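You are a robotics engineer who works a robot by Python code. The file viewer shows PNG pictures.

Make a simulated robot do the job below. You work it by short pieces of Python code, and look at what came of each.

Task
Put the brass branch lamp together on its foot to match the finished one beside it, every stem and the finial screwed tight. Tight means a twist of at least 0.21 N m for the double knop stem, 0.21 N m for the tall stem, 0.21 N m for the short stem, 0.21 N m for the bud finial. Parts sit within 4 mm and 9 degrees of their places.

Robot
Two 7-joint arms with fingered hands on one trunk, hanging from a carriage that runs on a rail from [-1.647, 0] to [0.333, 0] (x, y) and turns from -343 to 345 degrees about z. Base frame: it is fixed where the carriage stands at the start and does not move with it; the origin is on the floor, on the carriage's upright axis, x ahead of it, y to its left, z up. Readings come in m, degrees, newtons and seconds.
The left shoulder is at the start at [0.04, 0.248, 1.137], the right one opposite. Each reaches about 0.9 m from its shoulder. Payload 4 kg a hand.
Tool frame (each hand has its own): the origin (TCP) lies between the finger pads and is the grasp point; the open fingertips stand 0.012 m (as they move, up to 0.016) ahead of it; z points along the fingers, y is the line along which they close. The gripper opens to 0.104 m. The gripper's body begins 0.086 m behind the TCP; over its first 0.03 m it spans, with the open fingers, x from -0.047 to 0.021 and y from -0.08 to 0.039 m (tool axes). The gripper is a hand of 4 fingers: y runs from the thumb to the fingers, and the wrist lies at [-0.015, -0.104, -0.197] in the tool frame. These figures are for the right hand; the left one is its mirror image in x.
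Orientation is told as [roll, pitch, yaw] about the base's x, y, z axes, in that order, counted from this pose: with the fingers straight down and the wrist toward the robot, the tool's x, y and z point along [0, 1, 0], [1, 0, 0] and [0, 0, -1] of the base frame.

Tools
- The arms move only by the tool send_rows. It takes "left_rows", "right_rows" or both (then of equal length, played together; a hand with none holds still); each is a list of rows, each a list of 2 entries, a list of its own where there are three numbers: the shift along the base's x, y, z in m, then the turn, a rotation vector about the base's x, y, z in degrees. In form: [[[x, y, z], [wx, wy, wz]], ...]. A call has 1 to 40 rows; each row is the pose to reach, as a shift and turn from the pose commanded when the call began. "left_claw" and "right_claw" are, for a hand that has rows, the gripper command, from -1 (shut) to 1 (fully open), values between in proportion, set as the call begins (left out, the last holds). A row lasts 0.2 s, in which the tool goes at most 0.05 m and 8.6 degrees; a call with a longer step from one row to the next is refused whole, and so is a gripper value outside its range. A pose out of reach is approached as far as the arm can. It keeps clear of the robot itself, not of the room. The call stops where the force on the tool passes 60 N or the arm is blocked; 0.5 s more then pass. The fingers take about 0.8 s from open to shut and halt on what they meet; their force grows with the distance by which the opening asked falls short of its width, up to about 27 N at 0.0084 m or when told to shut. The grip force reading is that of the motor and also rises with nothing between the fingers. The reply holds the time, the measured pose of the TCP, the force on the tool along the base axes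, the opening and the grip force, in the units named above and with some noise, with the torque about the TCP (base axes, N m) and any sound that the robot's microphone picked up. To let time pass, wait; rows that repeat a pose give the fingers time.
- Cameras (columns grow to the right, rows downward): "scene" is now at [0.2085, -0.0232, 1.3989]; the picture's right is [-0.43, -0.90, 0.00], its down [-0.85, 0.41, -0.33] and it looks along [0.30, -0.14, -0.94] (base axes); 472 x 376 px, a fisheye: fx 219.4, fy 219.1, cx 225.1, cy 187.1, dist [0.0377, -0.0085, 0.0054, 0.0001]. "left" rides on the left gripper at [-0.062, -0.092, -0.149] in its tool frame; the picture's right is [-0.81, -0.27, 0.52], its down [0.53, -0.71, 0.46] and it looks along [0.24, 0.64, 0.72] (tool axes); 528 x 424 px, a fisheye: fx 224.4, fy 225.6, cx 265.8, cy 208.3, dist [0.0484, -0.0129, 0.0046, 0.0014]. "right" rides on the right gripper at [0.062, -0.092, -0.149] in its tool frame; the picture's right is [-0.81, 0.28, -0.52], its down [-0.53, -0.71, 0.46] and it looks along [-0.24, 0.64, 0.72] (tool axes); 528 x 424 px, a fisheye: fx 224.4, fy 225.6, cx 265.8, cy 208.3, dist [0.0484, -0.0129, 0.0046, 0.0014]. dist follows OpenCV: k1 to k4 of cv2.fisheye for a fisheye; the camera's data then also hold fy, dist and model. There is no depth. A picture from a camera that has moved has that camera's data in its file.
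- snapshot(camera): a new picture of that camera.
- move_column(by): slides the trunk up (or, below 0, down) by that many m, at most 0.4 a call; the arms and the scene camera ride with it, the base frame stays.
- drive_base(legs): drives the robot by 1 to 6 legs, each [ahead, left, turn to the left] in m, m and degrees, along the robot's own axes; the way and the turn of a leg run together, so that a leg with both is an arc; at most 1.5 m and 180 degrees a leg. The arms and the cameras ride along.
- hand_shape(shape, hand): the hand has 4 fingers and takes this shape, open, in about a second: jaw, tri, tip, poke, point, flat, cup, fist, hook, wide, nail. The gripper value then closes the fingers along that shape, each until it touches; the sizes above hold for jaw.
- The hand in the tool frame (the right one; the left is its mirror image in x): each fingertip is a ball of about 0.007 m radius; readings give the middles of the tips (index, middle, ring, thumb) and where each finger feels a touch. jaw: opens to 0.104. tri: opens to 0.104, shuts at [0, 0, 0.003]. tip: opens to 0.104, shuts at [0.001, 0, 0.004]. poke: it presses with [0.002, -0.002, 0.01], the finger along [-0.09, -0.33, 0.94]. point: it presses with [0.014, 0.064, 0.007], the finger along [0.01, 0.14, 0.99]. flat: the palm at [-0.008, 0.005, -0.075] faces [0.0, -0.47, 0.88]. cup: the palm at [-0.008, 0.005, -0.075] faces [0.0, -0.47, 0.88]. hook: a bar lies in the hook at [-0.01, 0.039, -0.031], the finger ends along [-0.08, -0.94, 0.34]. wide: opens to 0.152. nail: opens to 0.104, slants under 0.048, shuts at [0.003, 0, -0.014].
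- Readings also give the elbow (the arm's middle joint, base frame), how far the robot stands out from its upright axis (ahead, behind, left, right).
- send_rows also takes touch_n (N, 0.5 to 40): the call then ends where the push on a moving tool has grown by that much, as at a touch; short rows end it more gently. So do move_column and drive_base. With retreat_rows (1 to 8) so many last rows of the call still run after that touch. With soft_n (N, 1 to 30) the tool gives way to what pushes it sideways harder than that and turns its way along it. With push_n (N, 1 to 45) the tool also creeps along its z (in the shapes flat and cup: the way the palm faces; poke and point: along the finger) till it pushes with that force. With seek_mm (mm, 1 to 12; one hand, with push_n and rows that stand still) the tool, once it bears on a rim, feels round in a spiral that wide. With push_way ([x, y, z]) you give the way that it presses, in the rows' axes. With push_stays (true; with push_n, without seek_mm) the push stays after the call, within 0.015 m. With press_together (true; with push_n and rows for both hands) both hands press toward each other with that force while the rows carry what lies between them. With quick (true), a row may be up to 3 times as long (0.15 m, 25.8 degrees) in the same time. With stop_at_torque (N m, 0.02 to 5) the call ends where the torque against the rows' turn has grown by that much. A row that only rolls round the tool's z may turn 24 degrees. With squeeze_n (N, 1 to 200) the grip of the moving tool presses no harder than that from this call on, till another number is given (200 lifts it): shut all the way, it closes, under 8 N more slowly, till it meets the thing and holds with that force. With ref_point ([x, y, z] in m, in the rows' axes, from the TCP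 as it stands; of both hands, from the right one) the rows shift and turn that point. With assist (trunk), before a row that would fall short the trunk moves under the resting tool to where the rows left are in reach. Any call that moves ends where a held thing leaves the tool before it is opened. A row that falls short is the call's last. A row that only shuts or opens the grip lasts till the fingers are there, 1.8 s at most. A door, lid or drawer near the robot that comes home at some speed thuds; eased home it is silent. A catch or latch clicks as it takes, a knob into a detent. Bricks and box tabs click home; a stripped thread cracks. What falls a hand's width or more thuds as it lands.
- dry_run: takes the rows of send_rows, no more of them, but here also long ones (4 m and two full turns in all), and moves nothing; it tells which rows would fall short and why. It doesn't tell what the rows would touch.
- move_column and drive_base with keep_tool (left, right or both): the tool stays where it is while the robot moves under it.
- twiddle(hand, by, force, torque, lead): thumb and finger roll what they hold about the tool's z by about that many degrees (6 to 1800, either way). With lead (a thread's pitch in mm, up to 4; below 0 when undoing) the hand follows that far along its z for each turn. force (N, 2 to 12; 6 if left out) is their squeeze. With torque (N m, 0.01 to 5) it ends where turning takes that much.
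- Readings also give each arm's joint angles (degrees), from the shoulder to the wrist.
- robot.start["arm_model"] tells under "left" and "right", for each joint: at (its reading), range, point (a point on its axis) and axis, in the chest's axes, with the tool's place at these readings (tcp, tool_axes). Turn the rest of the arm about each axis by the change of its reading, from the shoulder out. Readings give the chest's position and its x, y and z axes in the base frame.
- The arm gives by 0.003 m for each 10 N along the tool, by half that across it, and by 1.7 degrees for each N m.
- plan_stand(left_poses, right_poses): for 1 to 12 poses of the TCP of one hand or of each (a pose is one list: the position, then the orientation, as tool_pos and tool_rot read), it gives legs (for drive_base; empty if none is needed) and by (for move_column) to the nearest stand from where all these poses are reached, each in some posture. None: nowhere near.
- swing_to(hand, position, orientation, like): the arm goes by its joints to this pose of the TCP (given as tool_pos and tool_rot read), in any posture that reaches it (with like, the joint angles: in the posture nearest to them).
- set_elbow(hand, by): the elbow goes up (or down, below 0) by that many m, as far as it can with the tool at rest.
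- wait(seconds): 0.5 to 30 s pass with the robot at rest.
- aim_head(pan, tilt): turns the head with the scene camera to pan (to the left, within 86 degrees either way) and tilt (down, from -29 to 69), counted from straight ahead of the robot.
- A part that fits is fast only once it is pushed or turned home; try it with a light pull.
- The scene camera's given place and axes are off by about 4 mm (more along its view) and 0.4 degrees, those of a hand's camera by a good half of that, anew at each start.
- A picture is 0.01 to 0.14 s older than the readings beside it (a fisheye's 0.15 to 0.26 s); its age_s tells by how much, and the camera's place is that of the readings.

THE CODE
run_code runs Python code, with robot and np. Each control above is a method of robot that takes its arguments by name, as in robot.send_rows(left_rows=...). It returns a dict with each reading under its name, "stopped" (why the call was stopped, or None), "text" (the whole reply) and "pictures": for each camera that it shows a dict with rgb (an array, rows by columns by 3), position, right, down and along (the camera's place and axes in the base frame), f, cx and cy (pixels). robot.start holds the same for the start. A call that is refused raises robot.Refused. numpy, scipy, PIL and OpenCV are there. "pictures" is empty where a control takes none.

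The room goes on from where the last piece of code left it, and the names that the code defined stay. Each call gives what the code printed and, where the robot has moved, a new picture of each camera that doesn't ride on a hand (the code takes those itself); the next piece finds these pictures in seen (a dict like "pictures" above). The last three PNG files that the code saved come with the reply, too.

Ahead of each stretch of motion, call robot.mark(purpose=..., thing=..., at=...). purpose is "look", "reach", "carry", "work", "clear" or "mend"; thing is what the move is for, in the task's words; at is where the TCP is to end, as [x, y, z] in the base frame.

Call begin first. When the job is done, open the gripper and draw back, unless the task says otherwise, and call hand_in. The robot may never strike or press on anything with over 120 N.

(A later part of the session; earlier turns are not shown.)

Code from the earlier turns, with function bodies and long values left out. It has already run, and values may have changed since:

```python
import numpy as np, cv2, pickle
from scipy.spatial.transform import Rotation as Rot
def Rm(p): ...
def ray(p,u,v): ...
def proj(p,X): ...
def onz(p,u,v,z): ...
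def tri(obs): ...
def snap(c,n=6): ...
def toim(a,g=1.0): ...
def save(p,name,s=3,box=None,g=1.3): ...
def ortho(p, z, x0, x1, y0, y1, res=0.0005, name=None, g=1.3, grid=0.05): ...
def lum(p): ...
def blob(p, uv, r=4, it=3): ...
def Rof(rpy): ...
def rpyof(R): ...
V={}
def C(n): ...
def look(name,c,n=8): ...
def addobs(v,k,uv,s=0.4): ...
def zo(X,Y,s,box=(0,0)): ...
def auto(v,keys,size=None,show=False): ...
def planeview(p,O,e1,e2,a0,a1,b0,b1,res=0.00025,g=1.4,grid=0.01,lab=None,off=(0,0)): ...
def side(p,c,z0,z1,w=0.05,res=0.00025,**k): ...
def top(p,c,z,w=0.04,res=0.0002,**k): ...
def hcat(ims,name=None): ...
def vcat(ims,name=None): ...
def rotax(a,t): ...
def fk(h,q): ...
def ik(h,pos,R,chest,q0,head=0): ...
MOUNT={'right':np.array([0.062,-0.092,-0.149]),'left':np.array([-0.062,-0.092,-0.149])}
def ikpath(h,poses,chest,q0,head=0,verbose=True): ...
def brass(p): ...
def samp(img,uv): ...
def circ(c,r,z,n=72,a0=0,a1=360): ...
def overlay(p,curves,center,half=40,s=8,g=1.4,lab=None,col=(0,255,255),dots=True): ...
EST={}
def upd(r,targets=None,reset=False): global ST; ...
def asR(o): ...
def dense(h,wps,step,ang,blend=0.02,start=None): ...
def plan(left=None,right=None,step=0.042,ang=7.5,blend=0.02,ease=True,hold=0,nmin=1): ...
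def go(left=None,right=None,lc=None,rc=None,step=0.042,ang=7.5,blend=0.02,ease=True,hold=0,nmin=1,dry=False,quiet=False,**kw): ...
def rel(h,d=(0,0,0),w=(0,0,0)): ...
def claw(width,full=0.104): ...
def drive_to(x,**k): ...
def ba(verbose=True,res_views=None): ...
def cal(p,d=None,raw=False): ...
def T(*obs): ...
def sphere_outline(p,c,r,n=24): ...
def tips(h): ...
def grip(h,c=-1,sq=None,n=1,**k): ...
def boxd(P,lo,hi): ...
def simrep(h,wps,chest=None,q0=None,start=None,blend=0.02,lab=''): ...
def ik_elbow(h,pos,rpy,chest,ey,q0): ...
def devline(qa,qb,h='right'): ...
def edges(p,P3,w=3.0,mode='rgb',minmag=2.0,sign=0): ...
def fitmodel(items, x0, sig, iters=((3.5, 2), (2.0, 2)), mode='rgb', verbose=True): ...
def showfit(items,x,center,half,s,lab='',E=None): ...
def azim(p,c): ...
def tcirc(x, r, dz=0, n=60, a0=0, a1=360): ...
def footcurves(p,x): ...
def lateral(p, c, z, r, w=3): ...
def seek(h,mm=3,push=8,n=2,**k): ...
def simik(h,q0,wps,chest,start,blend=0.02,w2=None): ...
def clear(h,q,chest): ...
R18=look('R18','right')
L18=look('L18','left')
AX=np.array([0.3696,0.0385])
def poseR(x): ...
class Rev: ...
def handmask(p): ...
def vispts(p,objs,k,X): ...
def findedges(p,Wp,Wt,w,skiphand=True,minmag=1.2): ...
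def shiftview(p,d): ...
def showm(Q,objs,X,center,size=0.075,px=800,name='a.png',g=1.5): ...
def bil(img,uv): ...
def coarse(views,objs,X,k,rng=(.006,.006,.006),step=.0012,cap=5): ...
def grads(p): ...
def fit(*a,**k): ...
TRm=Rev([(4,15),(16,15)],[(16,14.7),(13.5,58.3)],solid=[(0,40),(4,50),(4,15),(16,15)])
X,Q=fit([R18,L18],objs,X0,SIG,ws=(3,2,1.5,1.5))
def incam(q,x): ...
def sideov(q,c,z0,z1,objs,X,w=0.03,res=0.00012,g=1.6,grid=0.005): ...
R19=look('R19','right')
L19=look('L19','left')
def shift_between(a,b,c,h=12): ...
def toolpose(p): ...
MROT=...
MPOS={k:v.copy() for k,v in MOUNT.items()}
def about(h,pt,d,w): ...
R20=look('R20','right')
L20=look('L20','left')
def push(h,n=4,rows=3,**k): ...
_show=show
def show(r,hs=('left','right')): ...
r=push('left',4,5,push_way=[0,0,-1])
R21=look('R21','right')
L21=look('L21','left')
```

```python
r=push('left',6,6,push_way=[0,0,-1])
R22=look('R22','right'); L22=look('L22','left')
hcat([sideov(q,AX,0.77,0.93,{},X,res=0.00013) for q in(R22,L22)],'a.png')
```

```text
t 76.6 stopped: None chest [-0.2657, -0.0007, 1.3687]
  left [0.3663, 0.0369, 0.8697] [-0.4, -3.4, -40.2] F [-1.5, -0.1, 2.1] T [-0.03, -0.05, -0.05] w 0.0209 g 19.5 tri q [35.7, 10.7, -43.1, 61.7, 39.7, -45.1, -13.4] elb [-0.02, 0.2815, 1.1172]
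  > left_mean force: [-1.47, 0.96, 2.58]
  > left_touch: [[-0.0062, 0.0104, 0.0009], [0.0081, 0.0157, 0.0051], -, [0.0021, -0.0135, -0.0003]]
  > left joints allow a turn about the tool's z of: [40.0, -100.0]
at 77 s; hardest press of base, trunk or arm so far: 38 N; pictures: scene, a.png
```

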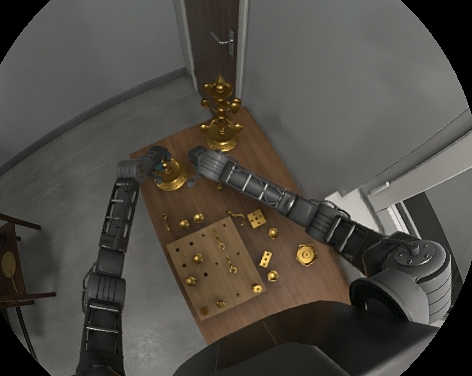

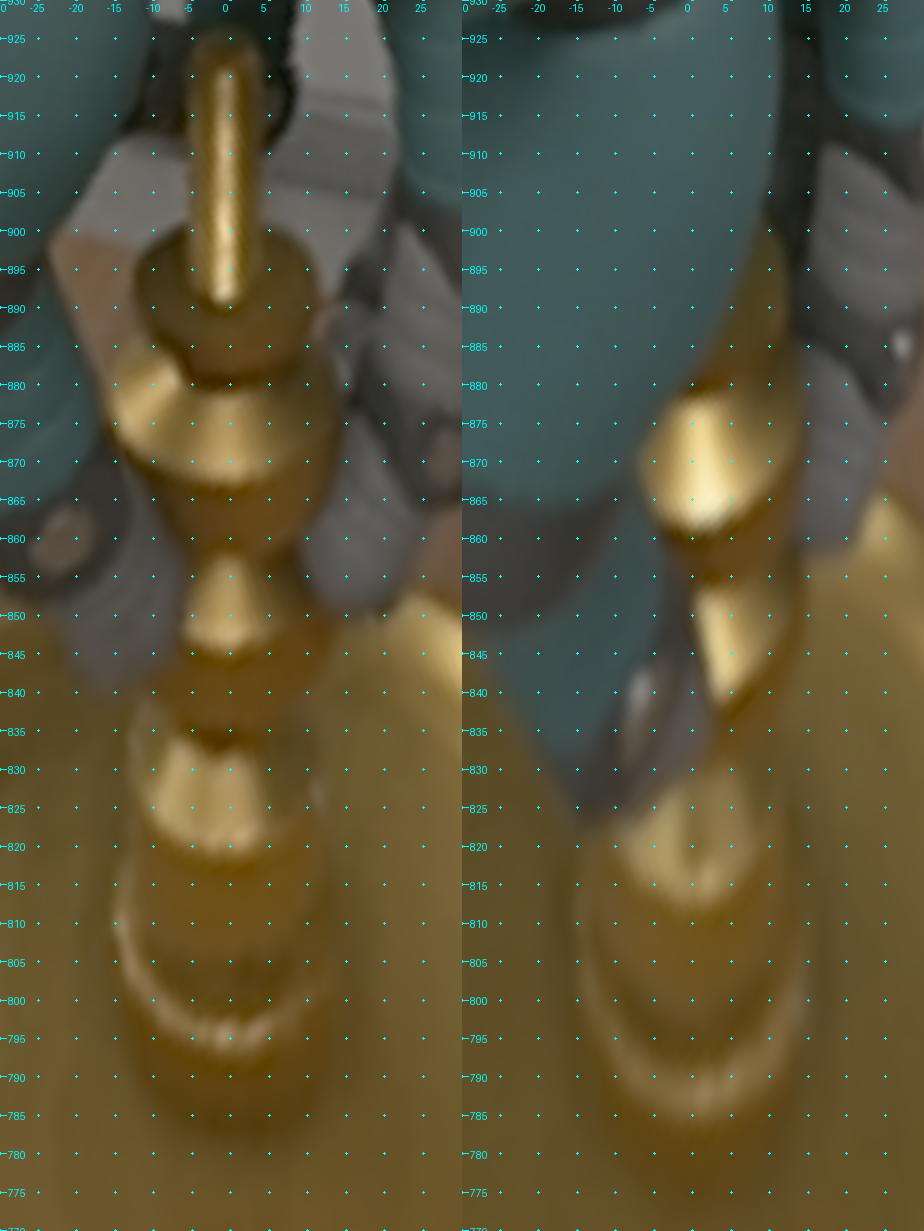

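```python
robot.mark(purpose="work",thing="double knop stem",at=[0.368,0.04,0.865])
def turn(h,deg,axis_pt,step=8,hold=1,**k):
    n=int(np.ceil(abs(deg)/step)); rows=[[[0,0,0],[0,0,deg*(i+1)/n]] for i in range(n)]; rows+=[rows[-1]]*hold
    ref=np.array([axis_pt[0],axis_pt[1],EST[h][0][2]])-EST[h][0]
    r=robot.send_rows(**{h+'_rows':rows},ref_point=[float(x) for x in ref],**k); upd(r); EST[h]=(np.array(r[h+'_tool_pos']),Rof(r[h+'_tool_rot'])); show(r,(h,)); return r
r=turn('left',-36,[0.3705,0.0395],hold=2,push_n=6,push_way=[0,0,-1])
R23=look('R23','right'); L23=look('L23','left')
hcat([sideov(q,AX,0.77,0.93,{},X,res=0.00013) for q in(R22,R23,L23)],'a.png'); print(azim(L23,AX))
```

```text
t 78.2 stopped: None chest [-0.2657, -0.0006, 1.3687]
  left [0.3637, 0.0401, 0.869] [-0.4, -3.6, -76.1] F [-1.2, 1.7, 2.4] T [-0.02, 0.01, 0.03] w 0.0206 g 20.0 tri q [48.1, 4.5, -41.5, 35.5, 73.1, -58.4, -72.6] elb [0.0323, 0.2504, 1.1666]
  > left_mean force: [-1.82, 1.82, 2.54]
  > left_touch: [[-0.0069, 0.0095, 0.0015], [0.0072, 0.0147, 0.0052], -, [0.0004, -0.0143, 0.0011]]
  > left joints allow a turn about the tool's z of: [0.0, -140.0]
136.27607852434062
at 78 s; hardest press of base, trunk or arm so far: 38 N; pictures: scene, a.png
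```

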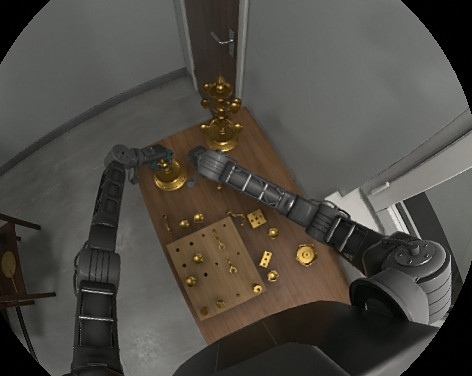

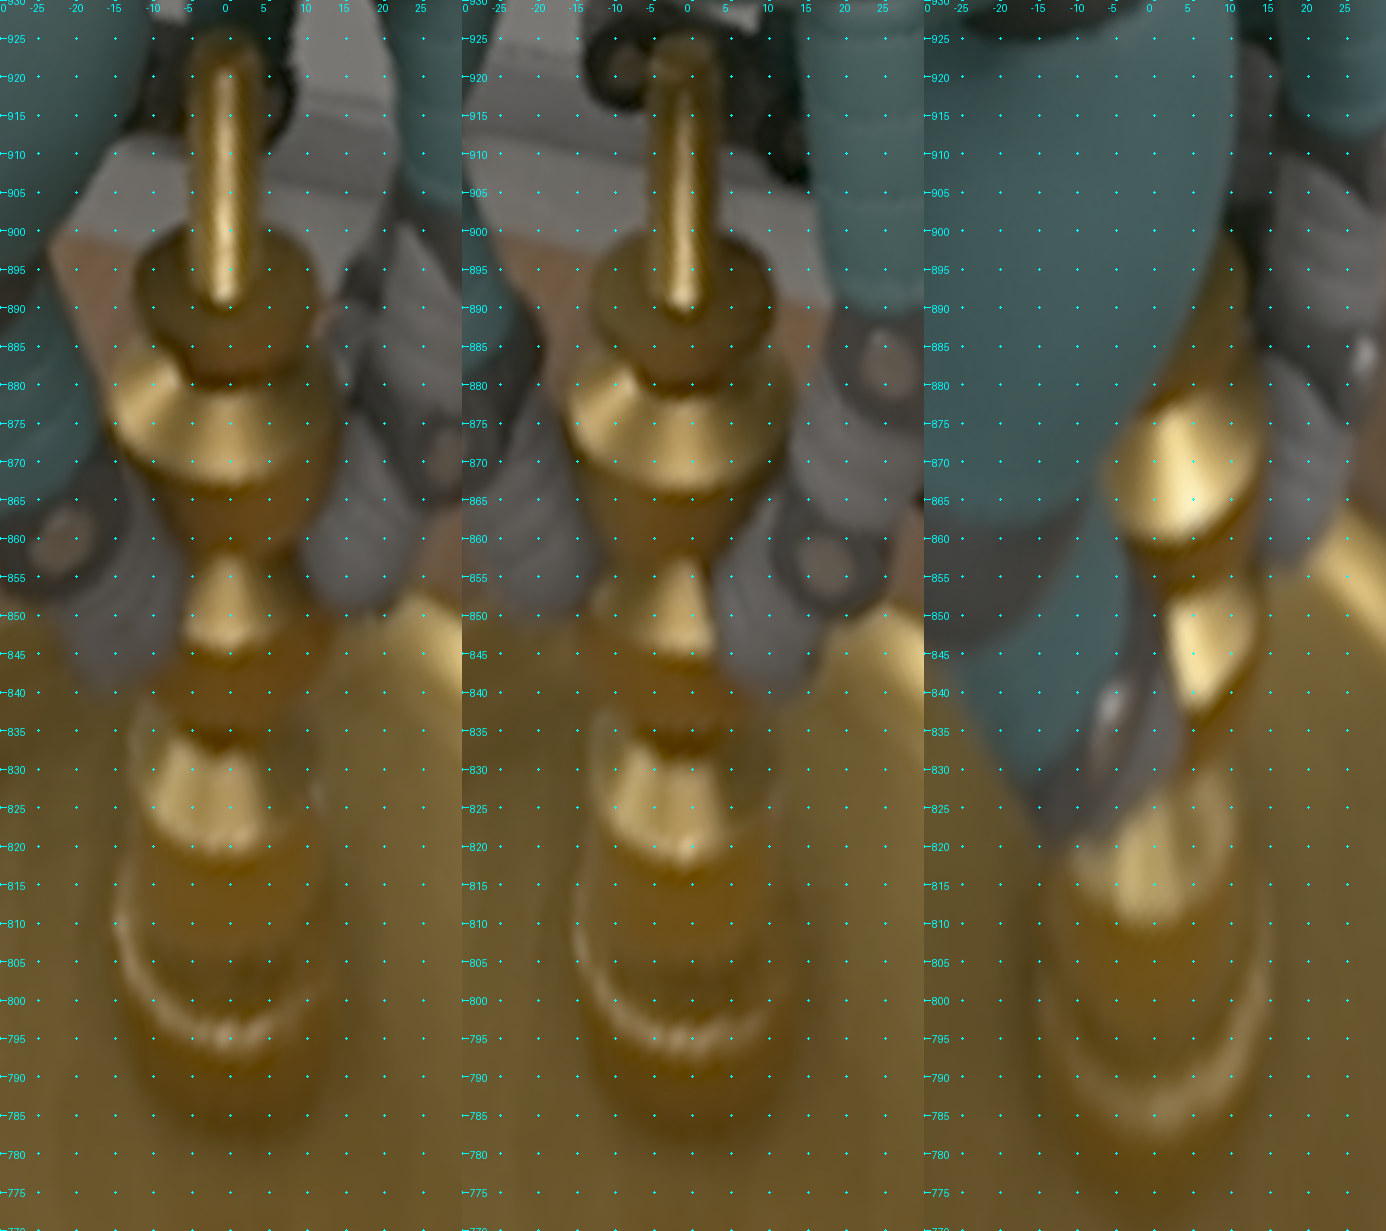

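```python
AX=np.array([0.3697,0.0397])
grip('left',claw(0.05),n=1)
go(left=[([AX[0],AX[1],0.916],[0,0,-40])],step=0.03)
r=robot.hand_shape(shape='tip',hand='left'); upd(r); show(r,('left',)); print(r['left_fingertips'])
R24=look('R24','right'); L24=look('L24','left')
hcat([sideov(q,AX,0.77,0.95,{},X,res=0.00015,w=0.07) for q in(R24,L24)],'a.png'); print(toolpose(V['L24']))
```

```text
t 79.9 stopped: None chest [-0.2657, -0.0008, 1.3687]
  left [0.3639, 0.0399, 0.8693] [-0.4, -3.5, -76.1] F [0.9, 0.7, -0.1] T [0.0, 0.01, 0.01] w 0.0503 g 0.1 tri q [48.1, 4.5, -41.5, 35.6, 73.0, -58.4, -72.5] elb [0.0323, 0.2504, 1.1666]
  > left_mean force: [-0.44, 0.31, 0.16]
  > left joints allow a turn about the tool's z of: [10.0, -140.0]
  tips [[-0.008, 0.0325, 0.0036], [0.0078, 0.0327, 0.0038], [0.0251, -0.0068, -0.0562], [0.0005, -0.0341, 0.0014]]
t 81.8 stopped: None chest [-0.2657, -0.0008, 1.3688]
  left [0.3702, 0.0386, 0.913] [0.0, 0.1, -39.8] F [-0.4, 0.4, 0.7] T [-0.01, -0.01, -0.03] w 0.0513 g 0.1 tri q [39.9, 12.4, -45.0, 66.1, 39.7, -53.7, -8.1] elb [-0.0052, 0.2941, 1.1347]
  > left joints allow a turn about the tool's z of: [50.0, -110.0]
t 82.7 stopped: None chest [-0.2657, -0.0008, 1.3687]
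  left [0.3701, 0.0386, 0.9126] [-0.1, 0.2, -39.9] F [0.0, 0.3, -0.3] T [-0.01, 0.02, -0.02] w 0.0977 g 0.0 tip q [39.9, 12.4, -45.1, 66.1, 39.8, -53.7, -8.2] elb [-0.0052, 0.2941, 1.1347]
[[-0.0008, 0.0568, 0.0029], [0.0088, -0.0041, -0.0442], [0.0251, -0.0068, -0.0562], [-0.0004, -0.0595, 0.0015]]
(array([0.3704, 0.0393, 0.9133]), array([[ 0.6406,  0.7678, -0.0046],
       [ 0.7678, -0.6406,  0.0011],
       [-0.0021, -0.0042, -1.    ]]))
at 83 s; hardest press of base, trunk or arm so far: 38 N; pictures: scene, a.png
```

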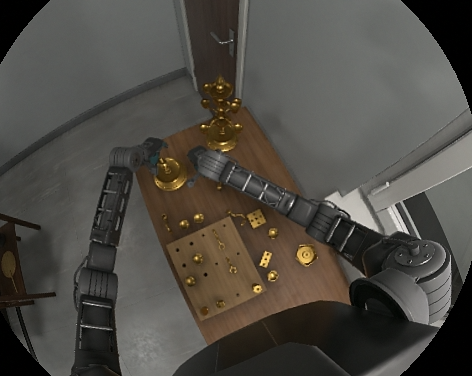

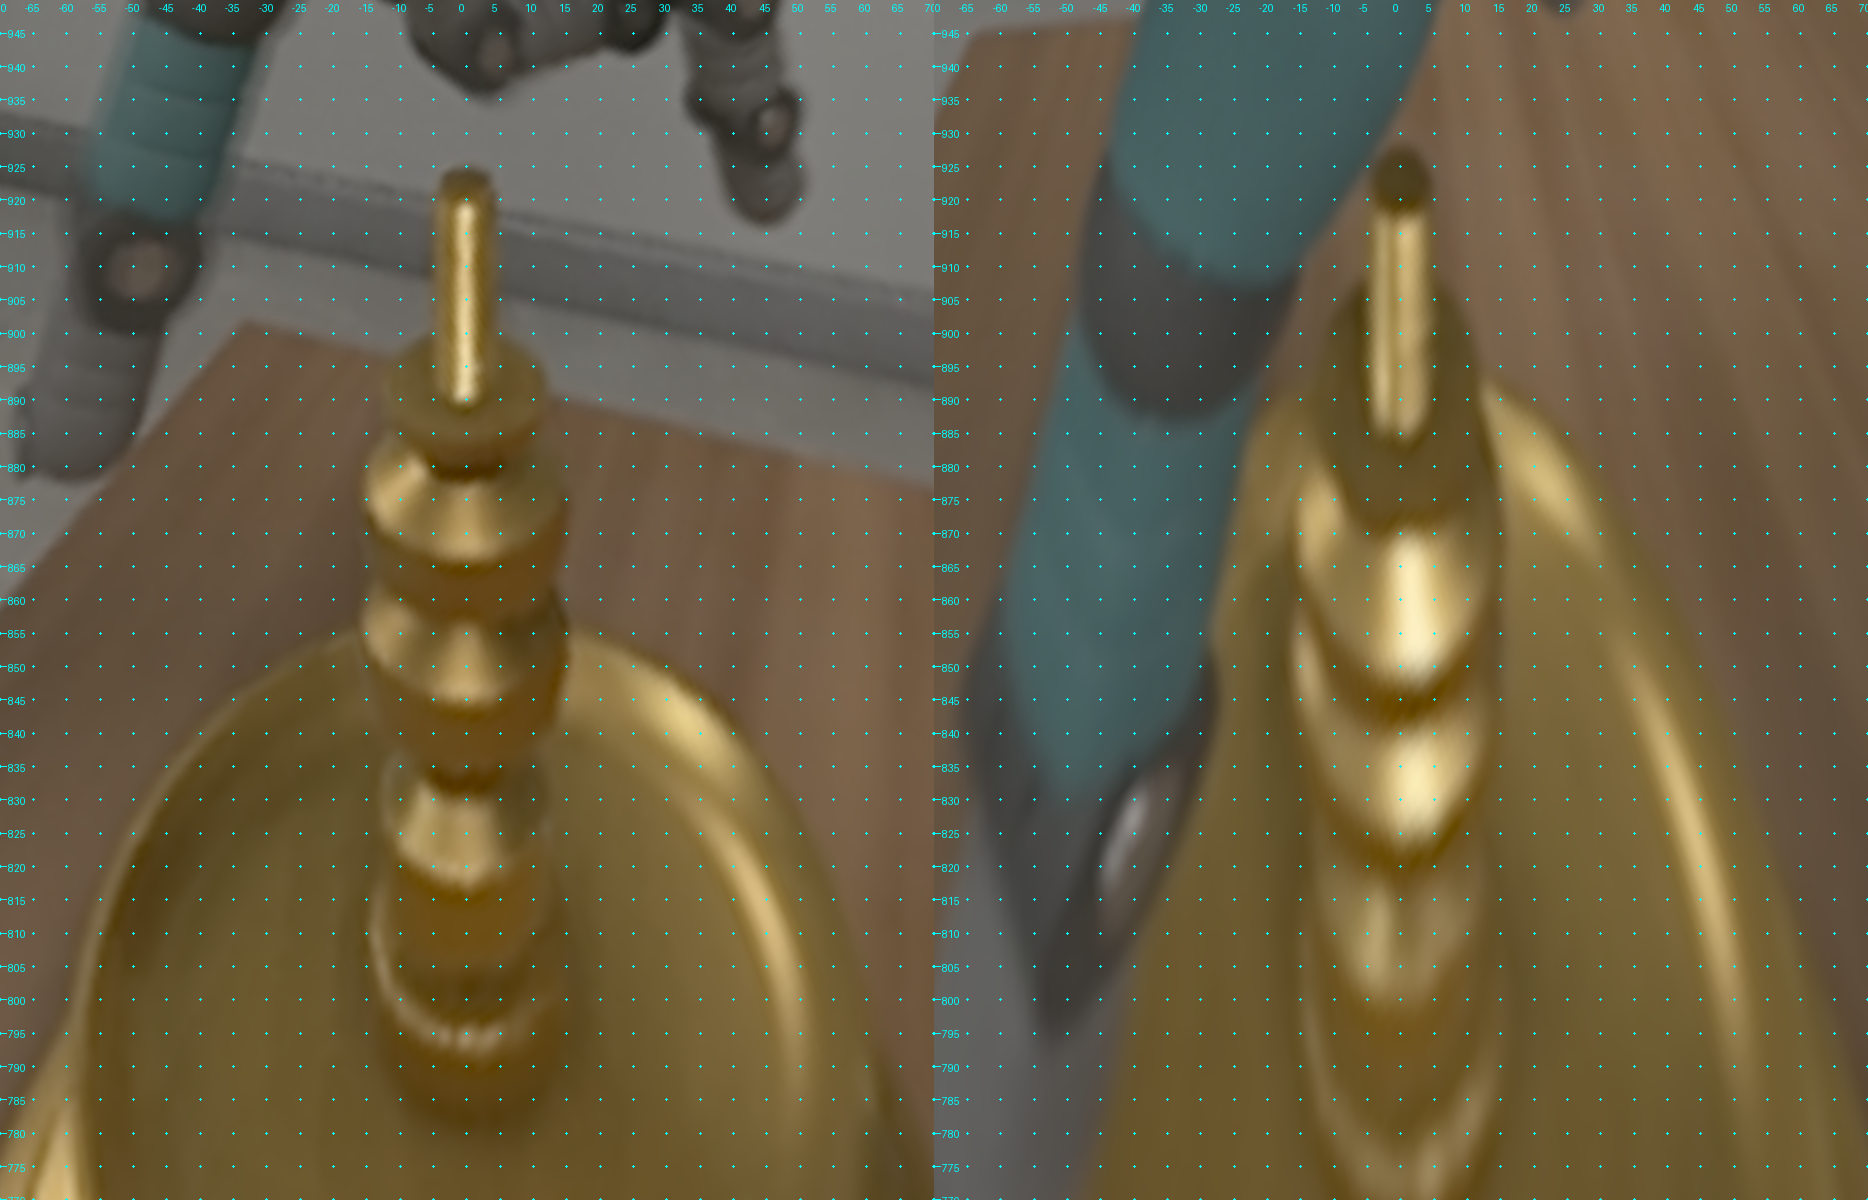

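```python
def twid(h,by,**k):
    r=robot.twiddle(hand=h,by=by,**k); upd(r); EST[h]=(np.array(r[h+'_tool_pos']),Rof(r[h+'_tool_rot'])); show(r,(h,)); return r
r=twid('left',360,force=6,torque=0.06,lead=2)
R25=look('R25','right'); L25=look('L25','left')
hcat([sideov(q,AX,0.77,0.95,{},X,res=0.00015,w=0.04) for q in(R24,R25,L25)],'a.png')
```

```text
t 104.6 stopped: the grip shut on nothing chest [-0.2655, -0.001, 1.3687]
  left [0.3758, 0.0357, 0.9133] [0.1, 0.0, 49.8] F [1.8, -1.7, 0.1] T [-0.04, 0.0, -0.01] w 0.0 g 6.0 tip q [42.8, -13.3, -34.8, 45.0, -22.5, -84.6, 86.6] elb [0.0032, 0.1535, 1.156]
  > left_mean force: [2.9, -1.05, 0.09]
  > fingers rolled: 30.0
  > strokes: 1
  > stopped: the grip shut on nothing
at 105 s; hardest press of base, trunk or arm so far: 38 N; pictures: scene, a.png
```

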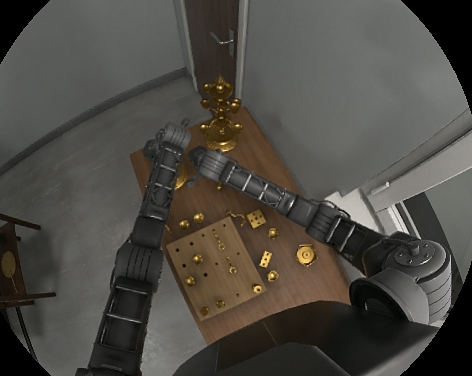

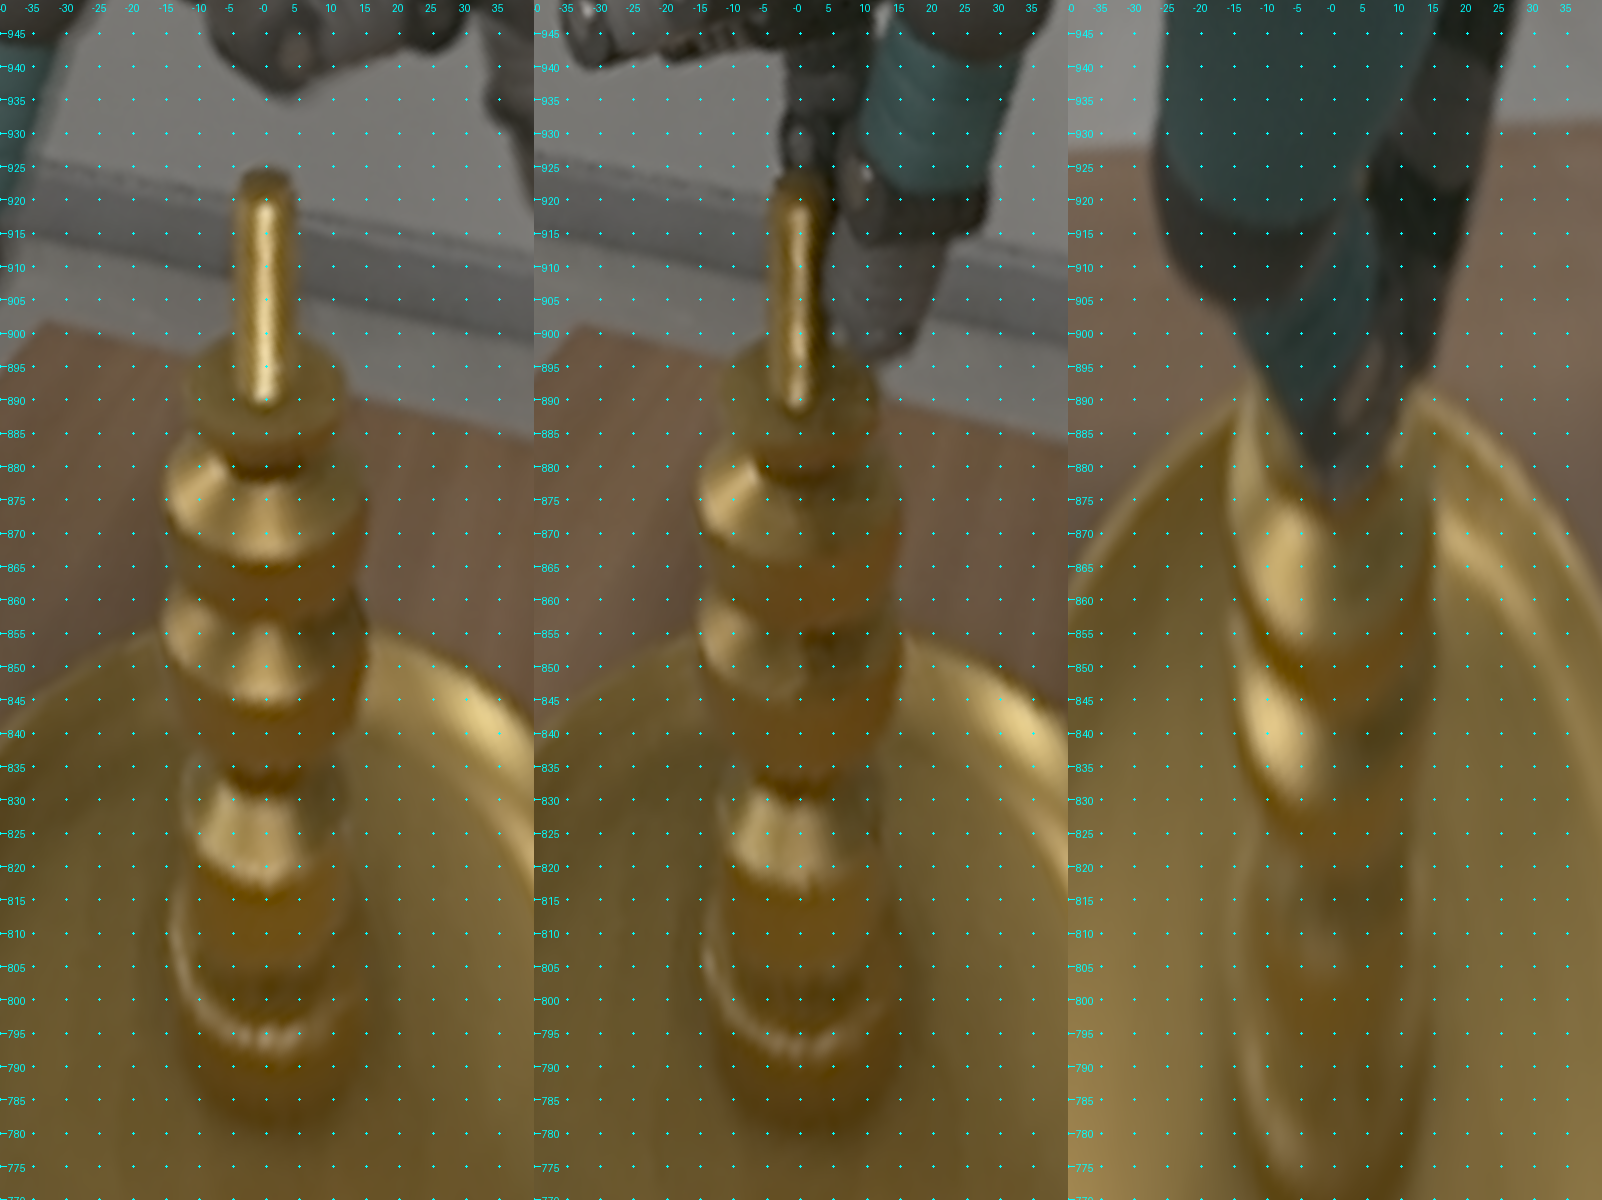

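```python
robot.mark(purpose="mend",thing="double knop stem",at=[0.3697,0.0397,0.869])
go(left=[([0.374,0.037,0.915],[0,0,50]),([AX[0],AX[1],0.935],[0,0,48])],lc=claw(0.06),step=0.008,ease=False,blend=0.003)
r=robot.hand_shape(shape='tri',hand='left'); upd(r)
go(left=[([AX[0]-0.0007,AX[1]-0.0008,0.868],[0,0,48])],lc=claw(0.045),step=0.03,hold=1)
R26=look('R26','right'); L26=look('L26','left'); S26=look('S26','scene')
hcat([sideov(q,AX,0.77,0.95,{},X,res=0.00015,w=0.05) for q in(R26,L26)],'a.png'); print(toolpose(V['L26'])[0],azim(L26,AX))
save(S26,'b.png',5,(110,90,270,230))
```

```text
t 105.7 stopped: None chest [-0.2657, -0.0008, 1.3684]
  left [0.3694, 0.0413, 0.9341] [0.1, -0.1, 48.3] F [-0.4, 0.1, 0.1] T [0.0, -0.01, 0.01] w 0.0605 g 0.0 tip q [41.4, -8.9, -39.4, 54.5, -17.7, -89.4, 84.7] elb [0.0019, 0.1768, 1.1456]
  > left joints allow a turn about the tool's z of: [140.0, -20.0]
t 108.2 stopped: None chest [-0.2656, -0.0007, 1.3686]
  left [0.3693, 0.0387, 0.8678] [0.0, 0.2, 47.7] F [0.9, -0.7, 0.6] T [0.0, 0.03, 0.0] w 0.0448 g 0.0 tri q [45.9, -8.9, -51.7, 39.5, -7.2, -79.1, 94.1] elb [0.0168, 0.1748, 1.1585]
  > left joints allow a turn about the tool's z of: [130.0, -10.0]
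[0.3686 0.0375 0.8693] -98.10300344592183
at 108 s; hardest press of base, trunk or arm so far: 38 N; pictures: scene, a.png, b.png
```

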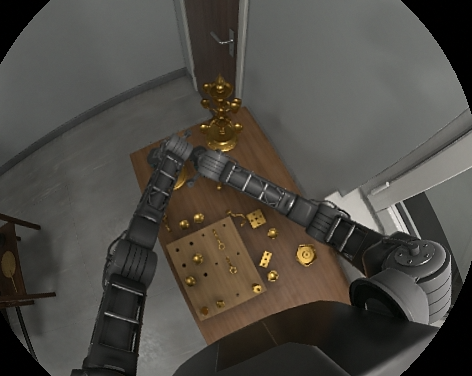

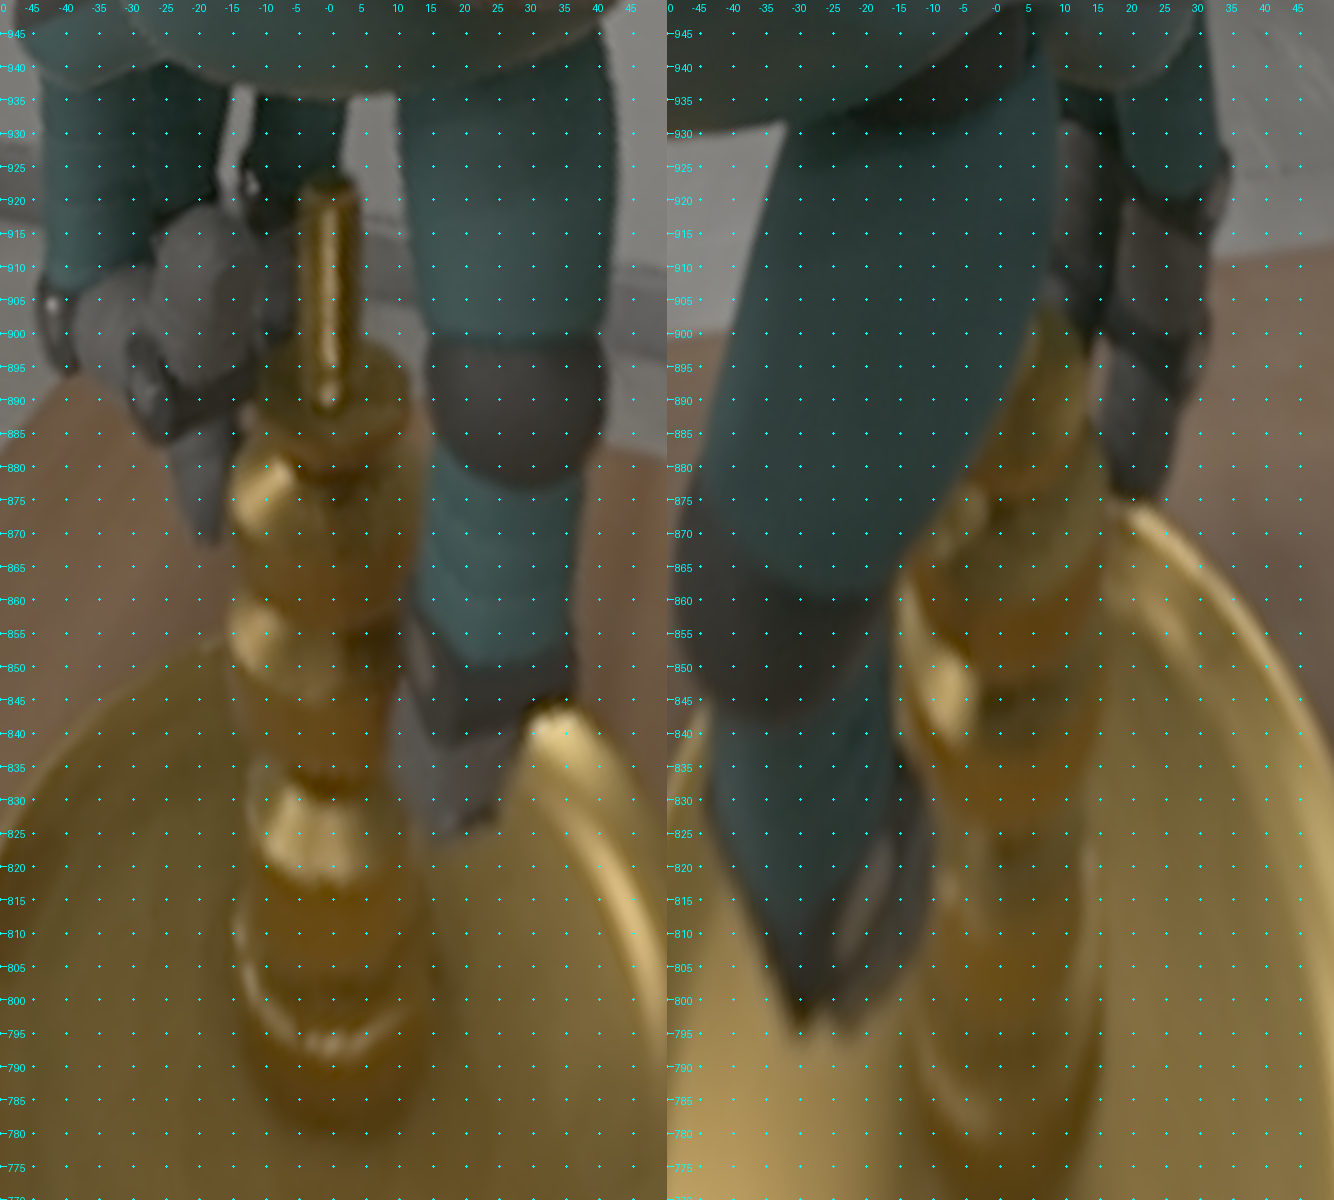

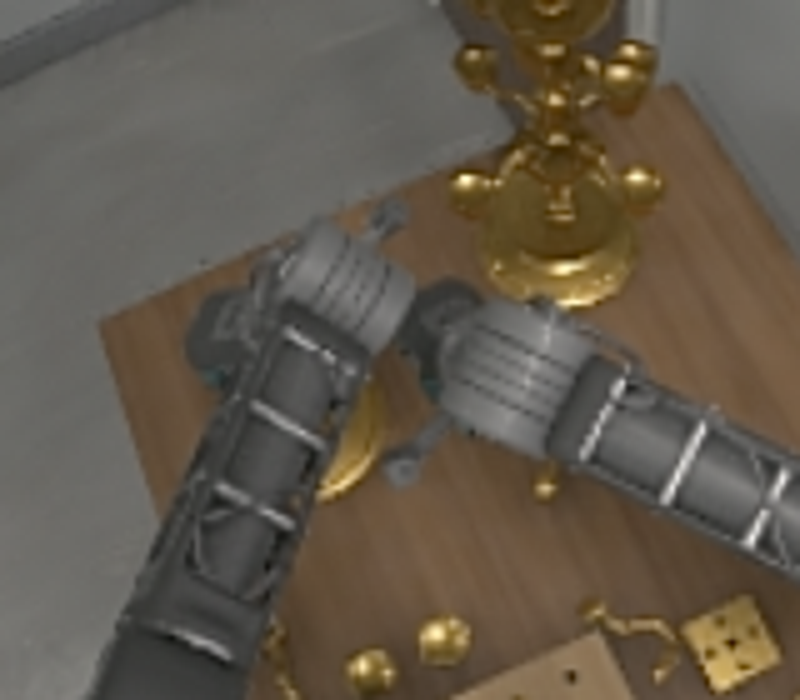

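```python
def turnrows(deg,step=20):
    n=int(np.ceil(abs(deg)/step)); return [[[0,0,0],[0,0,deg*(i+1)/n]] for i in range(n)]
print(robot.dry_run(left_rows=turnrows(-124,8))['text'])
robot.mark(purpose="work",thing="double knop stem",at=[0.3697,0.0397,0.862])
grip('left',-1,18,n=1)
```

```text
every row is in reach
left fingertips at the last pose, as now bent (base frame): [[0.368, 0.007, 0.864], [0.385, 0.012, 0.864], [0.392, 0.051, 0.924], [0.362, 0.067, 0.866]]
t 110.0 stopped: None chest [-0.2655, -0.0008, 1.3685]
  left [0.3694, 0.0384, 0.8678] [0.0, 0.1, 47.6] F [0.3, -0.3, 0.0] T [0.09, -0.06, -0.03] w 0.0234 g 8.5 tri q [45.8, -9.0, -51.7, 39.5, -7.2, -79.1, 94.1] elb [0.0168, 0.1748, 1.1585]
  > left_mean force: [0.34, 0.15, 0.51]
  > left_touch: [[-0.0057, 0.0159, 0.0039], [0.0069, 0.0159, 0.0079], -, [0.0001, -0.0136, 0.0014]]
  > left joints allow a turn about the tool's z of: [130.0, -10.0]
  tips [[-0.0093, 0.018, 0.0027], [0.0091, 0.0197, 0.0034], [0.025, -0.007, -0.0582], [0.0003, -0.0172, 0.0026]]
at 110 s; hardest press of base, trunk or arm so far: 38 N; pictures: scene
```

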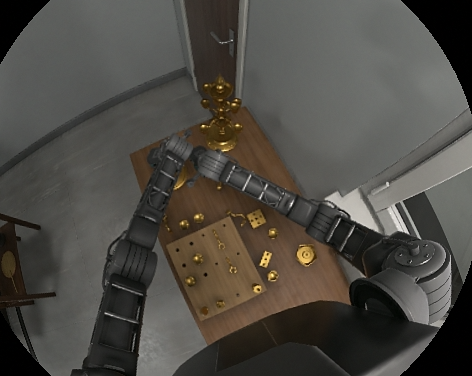

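```python
def touchcenter(r,h):
    import re
    l=[x for x in r['text'].split('\n') if x.startswith(h+'_touch')]
    if not l: return None
    P=np.array([[float(v) for v in m.split(',')] for m in re.findall(r'\[(-?[\d.]+, -?[\d.]+, -?[\d.]+)\]',l[0])]); return P
ax=EST['left'][0]+EST['left'][1]@np.array([0.0003,0.0012,0]); print(ax)
try: r=turn('left',-124,ax,step=16,hold=2,push_n=3,stop_at_torque=0.3)
except robot.Refused as ex:
    print('refused',ex)
R27=look('R27','right'); L27=look('L27','left')
hcat([sideov(q,AX,0.77,0.95,{},X,res=0.00015,w=0.04) for q in(R26,R27,L27)],'a.png')
```

```text
[0.3698 0.0398 0.8679]
t 112.1 stopped: None chest [-0.2658, -0.0003, 1.3685]
  left [0.3692, 0.0412, 0.8676] [0.3, -0.3, -76.1] F [-2.2, 2.1, 2.6] T [-0.16, -0.08, 0.02] w 0.0195 g 17.7 tri q [52.7, 6.2, -56.1, 34.3, 82.5, -54.7, -69.3] elb [0.0481, 0.2558, 1.1864]
  > left_mean force: [-4.01, 2.64, 3.29]
  > left_touch: [[-0.0071, 0.0137, 0.0033], [0.0083, 0.0148, 0.0096], -, [-0.0005, -0.0147, -0.0001]]
  > left joints allow a turn about the tool's z of: [0.0, -130.0]
at 112 s; hardest press of base, trunk or arm so far: 38 N; pictures: scene, a.png
```

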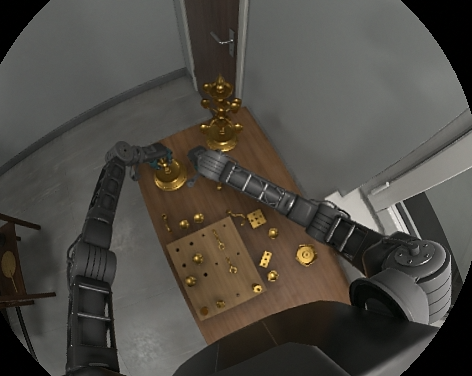

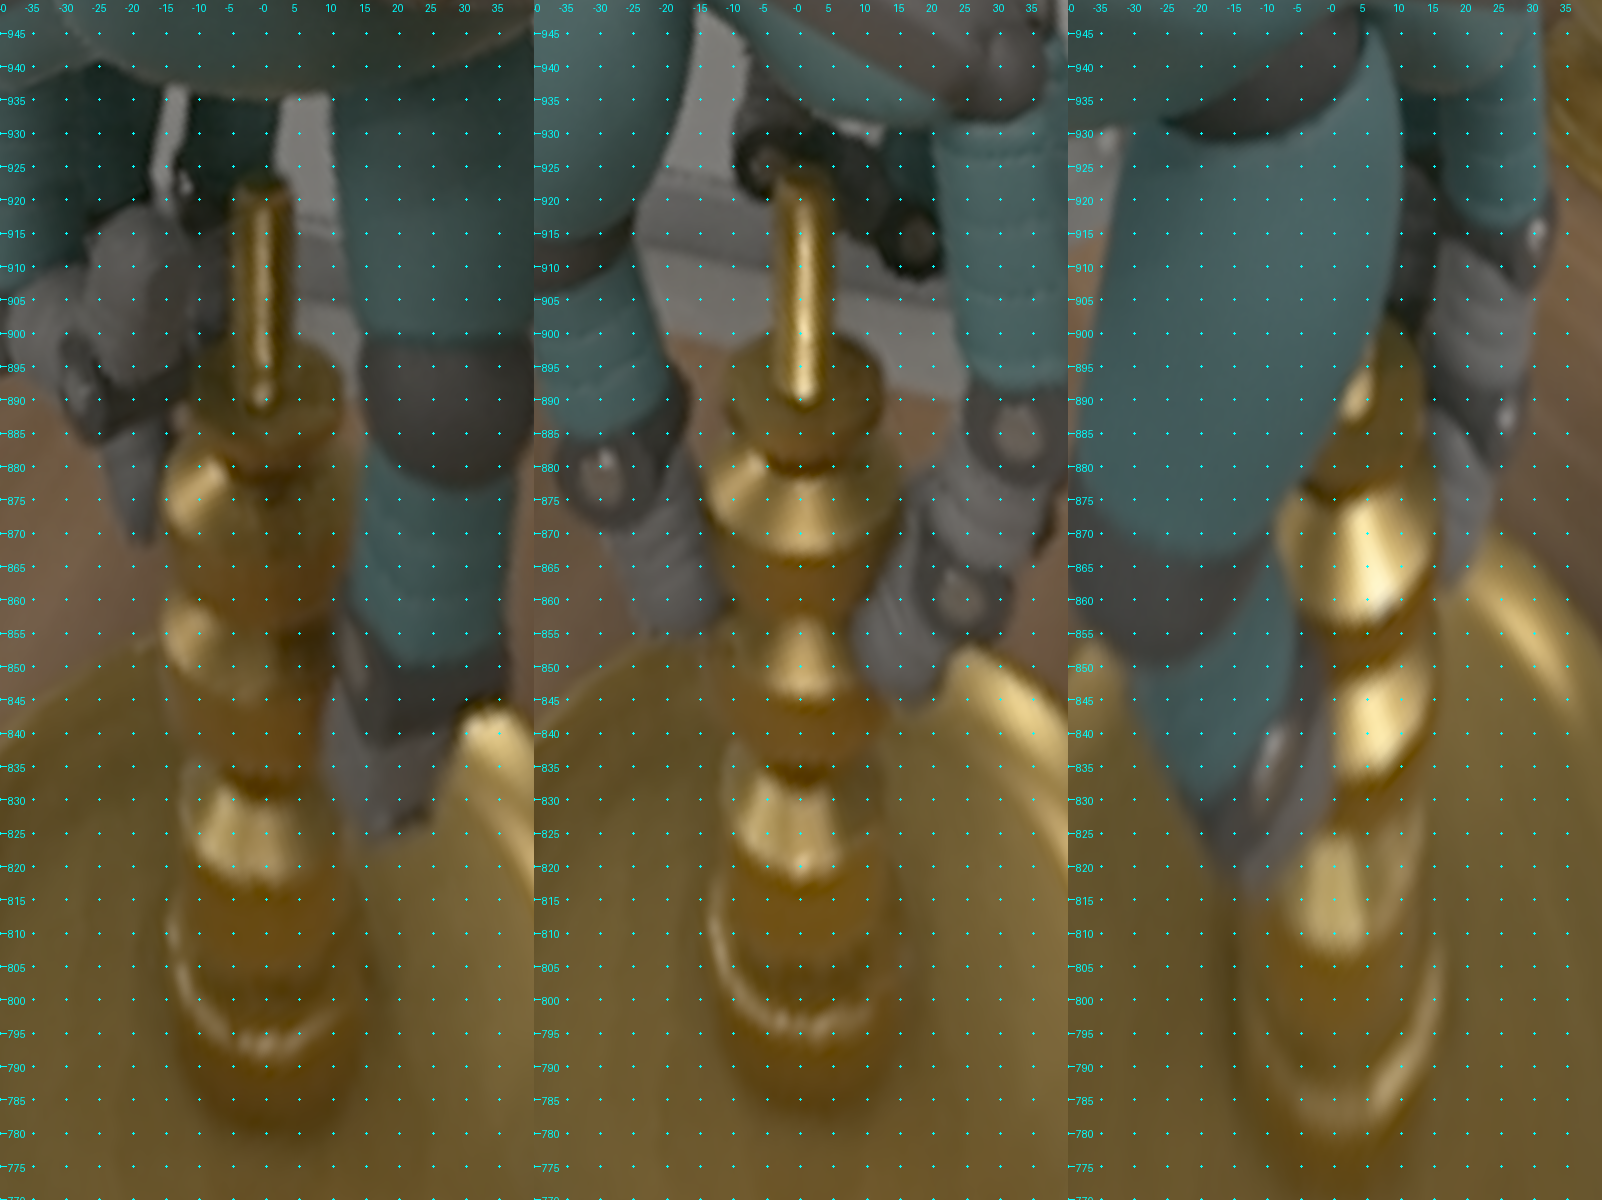

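```python
FOOTm=Rev([(0,75),(1,75)],[(0,75.3)],solid=[(0,70),(3,70),(20,45),(36,25)])
def trackfoot(p,x0,verbose=False):
    o={'tray':TRm}; Xx,_=fit([p],o,{'tray':[x0[0],x0[1],0.7935]},{'tray':[.004,.004,1e-6]},ws=(3,2,1.5),vs=(0,0),verbose=verbose); return Xx['tray'][:2]
REF=trackfoot(R24,AX); print(REF,trackfoot(R26,AX)-REF,trackfoot(R27,AX)-REF)
def prof(p,c,z0,z1,w=0.003,res=0.0001):
    d=np.array([c[0],c[1],0])-p['position']; d[2]=0; d/=np.linalg.norm(d); e1=np.array([d[1],-d[0],0])
    z=np.arange(z0,z1,res); a=np.linspace(-w,w,13)
    Pp=np.array([c[0],c[1],0])+a[None,:,None]*e1+z[:,None,None]*np.array([0,0,1.]); return z,samp(lum(p),proj(p,Pp)).mean(1)
def edgez(p,c,z0,z1,sign=1):
    z,L=prof(p,c,z0,z1); g=np.gradient(cv2.GaussianBlur(L.reshape(-1,1),(1,0),sigmaX=.1,sigmaY=4).ravel())*sign; return z[g.argmax()]
for n in('R22','R23','R24','R26','R27'):
    p=C(n); c=AX+trackfoot(p,AX)-REF; print(n,np.round(c,4),round(edgez(p,c,0.808,0.824),4),round(edgez(p,c,0.855,0.872),4))
def stroke(h,axis,z,y0,y1,sq=18,openw=0.044,tq=0.3,pushn=3,off=(0.0003,0.0014),step=18,quiet=False):
    # open, wind back to y0 about the axis, then shut and turn to y1
    off=np.array([off[0],off[1],0]); p0,R0_=EST[h]; ya=rpyof(R0_)[2]; Rt=Rof([0,0,y0]); pt=np.array([axis[0],axis[1],z])-Rt@off
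    n=max(1,int(np.ceil(abs(y0-ya)/step))); wfull=Rot.from_matrix(Rt@R0_.T).as_rotvec(degrees=True)
    tilt=Rot.from_matrix(Rof([0,0,ya])@R0_.T); rows=[[[0,0,0],[0,0,0]],[[0,0,float(z-p0[2])],list(map(float,tilt.as_rotvec(degrees=True)))]]
    for i in range(1,n+1):
        w=(Rot.from_rotvec([0,0,(y0-ya)*i/n],degrees=True)*tilt).as_rotvec(degrees=True); d=(pt-p0)*i/n; d[2]=z-p0[2]
        rows.append([list(map(float,d)),list(map(float,w))])
    r=robot.send_rows(**{h+'_rows':rows,h+'_claw':claw(openw)}); upd(r,{h:(pt,Rt)})
    if r['stopped'] or 'short' in r['text'] or 'out of reach' in r['text']: show(r,(h,)); return r
    n=int(np.ceil(abs(y1-y0)/step)); rows=[[[0,0,0],[0,0,0]]]*4+[[[0,0,0],[0,0,(y1-y0)*(i+1)/n]] for i in range(n)]; rows.append(rows[-1])
    r=robot.send_rows(**{h+'_rows':rows,h+'_claw':-1},ref_point=[float(x) for x in Rt@off],squeeze_n=sq,push_n=pushn,stop_at_torque=tq)
    upd(r); EST[h]=(np.array(r[h+'_tool_pos']),Rof(r[h+'_tool_rot'])); show(r,(h,)); return r
axn=AX+trackfoot(R27,AX)-REF
r=stroke('left',axn,0.867,48,-76)
p=look('tmp','right',4); axn=AX+trackfoot(p,axn)-REF; print(axn,edgez(p,axn,0.808,0.824),edgez(p,axn,0.855,0.872))
```

```text
[0.3699 0.0401] [ 0.0013 -0.0003] [ 0.0009 -0.0003]
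R22 [0.371  0.0393] 0.8181 0.8665
R23 [0.3709 0.0394] 0.817 0.8656
R24 [0.3697 0.0397] 0.8181 0.8664
R26 [0.371  0.0394] 0.8174 0.8556
R27 [0.3706 0.0394] 0.8183 0.8666
t 120.6 stopped: None chest [-0.2676, -0.0005, 1.367]
  left [0.3674, 0.0397, 0.8675] [-0.2, 0.3, -75.9] F [-5.8, 2.4, 3.9] T [-0.19, -0.05, 0.01] w 0.0201 g 18.1 tri q [54.4, 6.2, -60.7, 32.8, 86.8, -54.0, -68.9] elb [0.0487, 0.2552, 1.1876]
  > left_touch: [[-0.0065, 0.0123, 0.0035], [0.0068, 0.0143, 0.0091], -, [0.0008, -0.0145, -0.0008]]
  > left joints allow a turn about the tool's z of: [0.0, -130.0]
[0.3714 0.0388] 0.8186999999999989 0.8661999999999987
at 121 s; hardest press of base, trunk or arm so far: 38 N; pictures: scene
```

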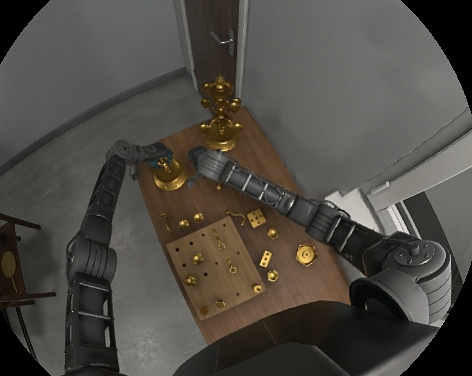

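```python
V['R28']=V['tmp']
def footfit(p,c,z=0.7585,r=0.0753):
    a=azim(p,c); x,E=fitmodel([(p,lambda x:circ(x[:2],r,z,80,a-75,a+75))],c,[.005,.005],iters=((3,2),(1.5,2)),verbose=False); return x
for n in('R19','R20','R21','R22','R23','R24','R25','R26','R27','R28'):
    p=C(n); c=footfit(p,AX); print(n,np.round(c,4),'tray',np.round(trackfoot(p,AX)-c,4),'collar',round(edgez(p,c,0.812,0.824),4),'knop2',round(edgez(p,c,0.861,0.871),4),'pin foot',round(edgez(p,c,0.884,0.895),4),'pin top',round(edgez(p,c,0.914,0.925,-1),4))
hcat([sideov(C(n),footfit(C(n),AX),0.785,0.86,{},X,res=0.00008,w=0.02) for n in('R22','R24','R27','R28')],'a.png')
```

```text
R19 [0.3728 0.0407] tray [-0.0011 -0.0012] collar 0.8173 knop2 0.8673 pin foot 0.8891 pin top 0.9205
R20 [0.3736 0.0409] tray [-0.0028 -0.0013] collar 0.8223 knop2 0.8705 pin foot 0.8861 pin top 0.9245
R21 [0.373 0.041] tray [-0.0021 -0.0013] collar 0.8162 knop2 0.8649 pin foot 0.8889 pin top 0.9185
R22 [0.3729 0.0409] tray [-0.0017 -0.0012] collar 0.8156 knop2 0.8645 pin foot 0.8886 pin top 0.9184
R23 [0.3727 0.0412] tray [-0.0015 -0.0015] collar 0.8146 knop2 0.8637 pin foot 0.8879 pin top 0.9233
R24 [0.3726 0.0414] tray [-0.0027 -0.0013] collar 0.8145 knop2 0.8636 pin foot 0.8878 pin top 0.9174
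R25 [0.3718 0.041 ] tray [-0.001  -0.0014] collar 0.8151 knop2 0.8639 pin foot 0.8877 pin top 0.9174
R26 [0.3719 0.0413] tray [-0.0007 -0.0014] collar 0.8158 knop2 0.8685 pin foot 0.8879 pin top 0.9198
R27 [0.3742 0.0412] tray [-0.0034 -0.0014] collar 0.814 knop2 0.8633 pin foot 0.8873 pin top 0.9194
R28 [0.3751 0.0409] tray [-0.0045 -0.0023] collar 0.8142 knop2 0.8628 pin foot 0.8871 pin top 0.9164
at 121 s; hardest press of base, trunk or arm so far: 38 N; pictures: a.png
```

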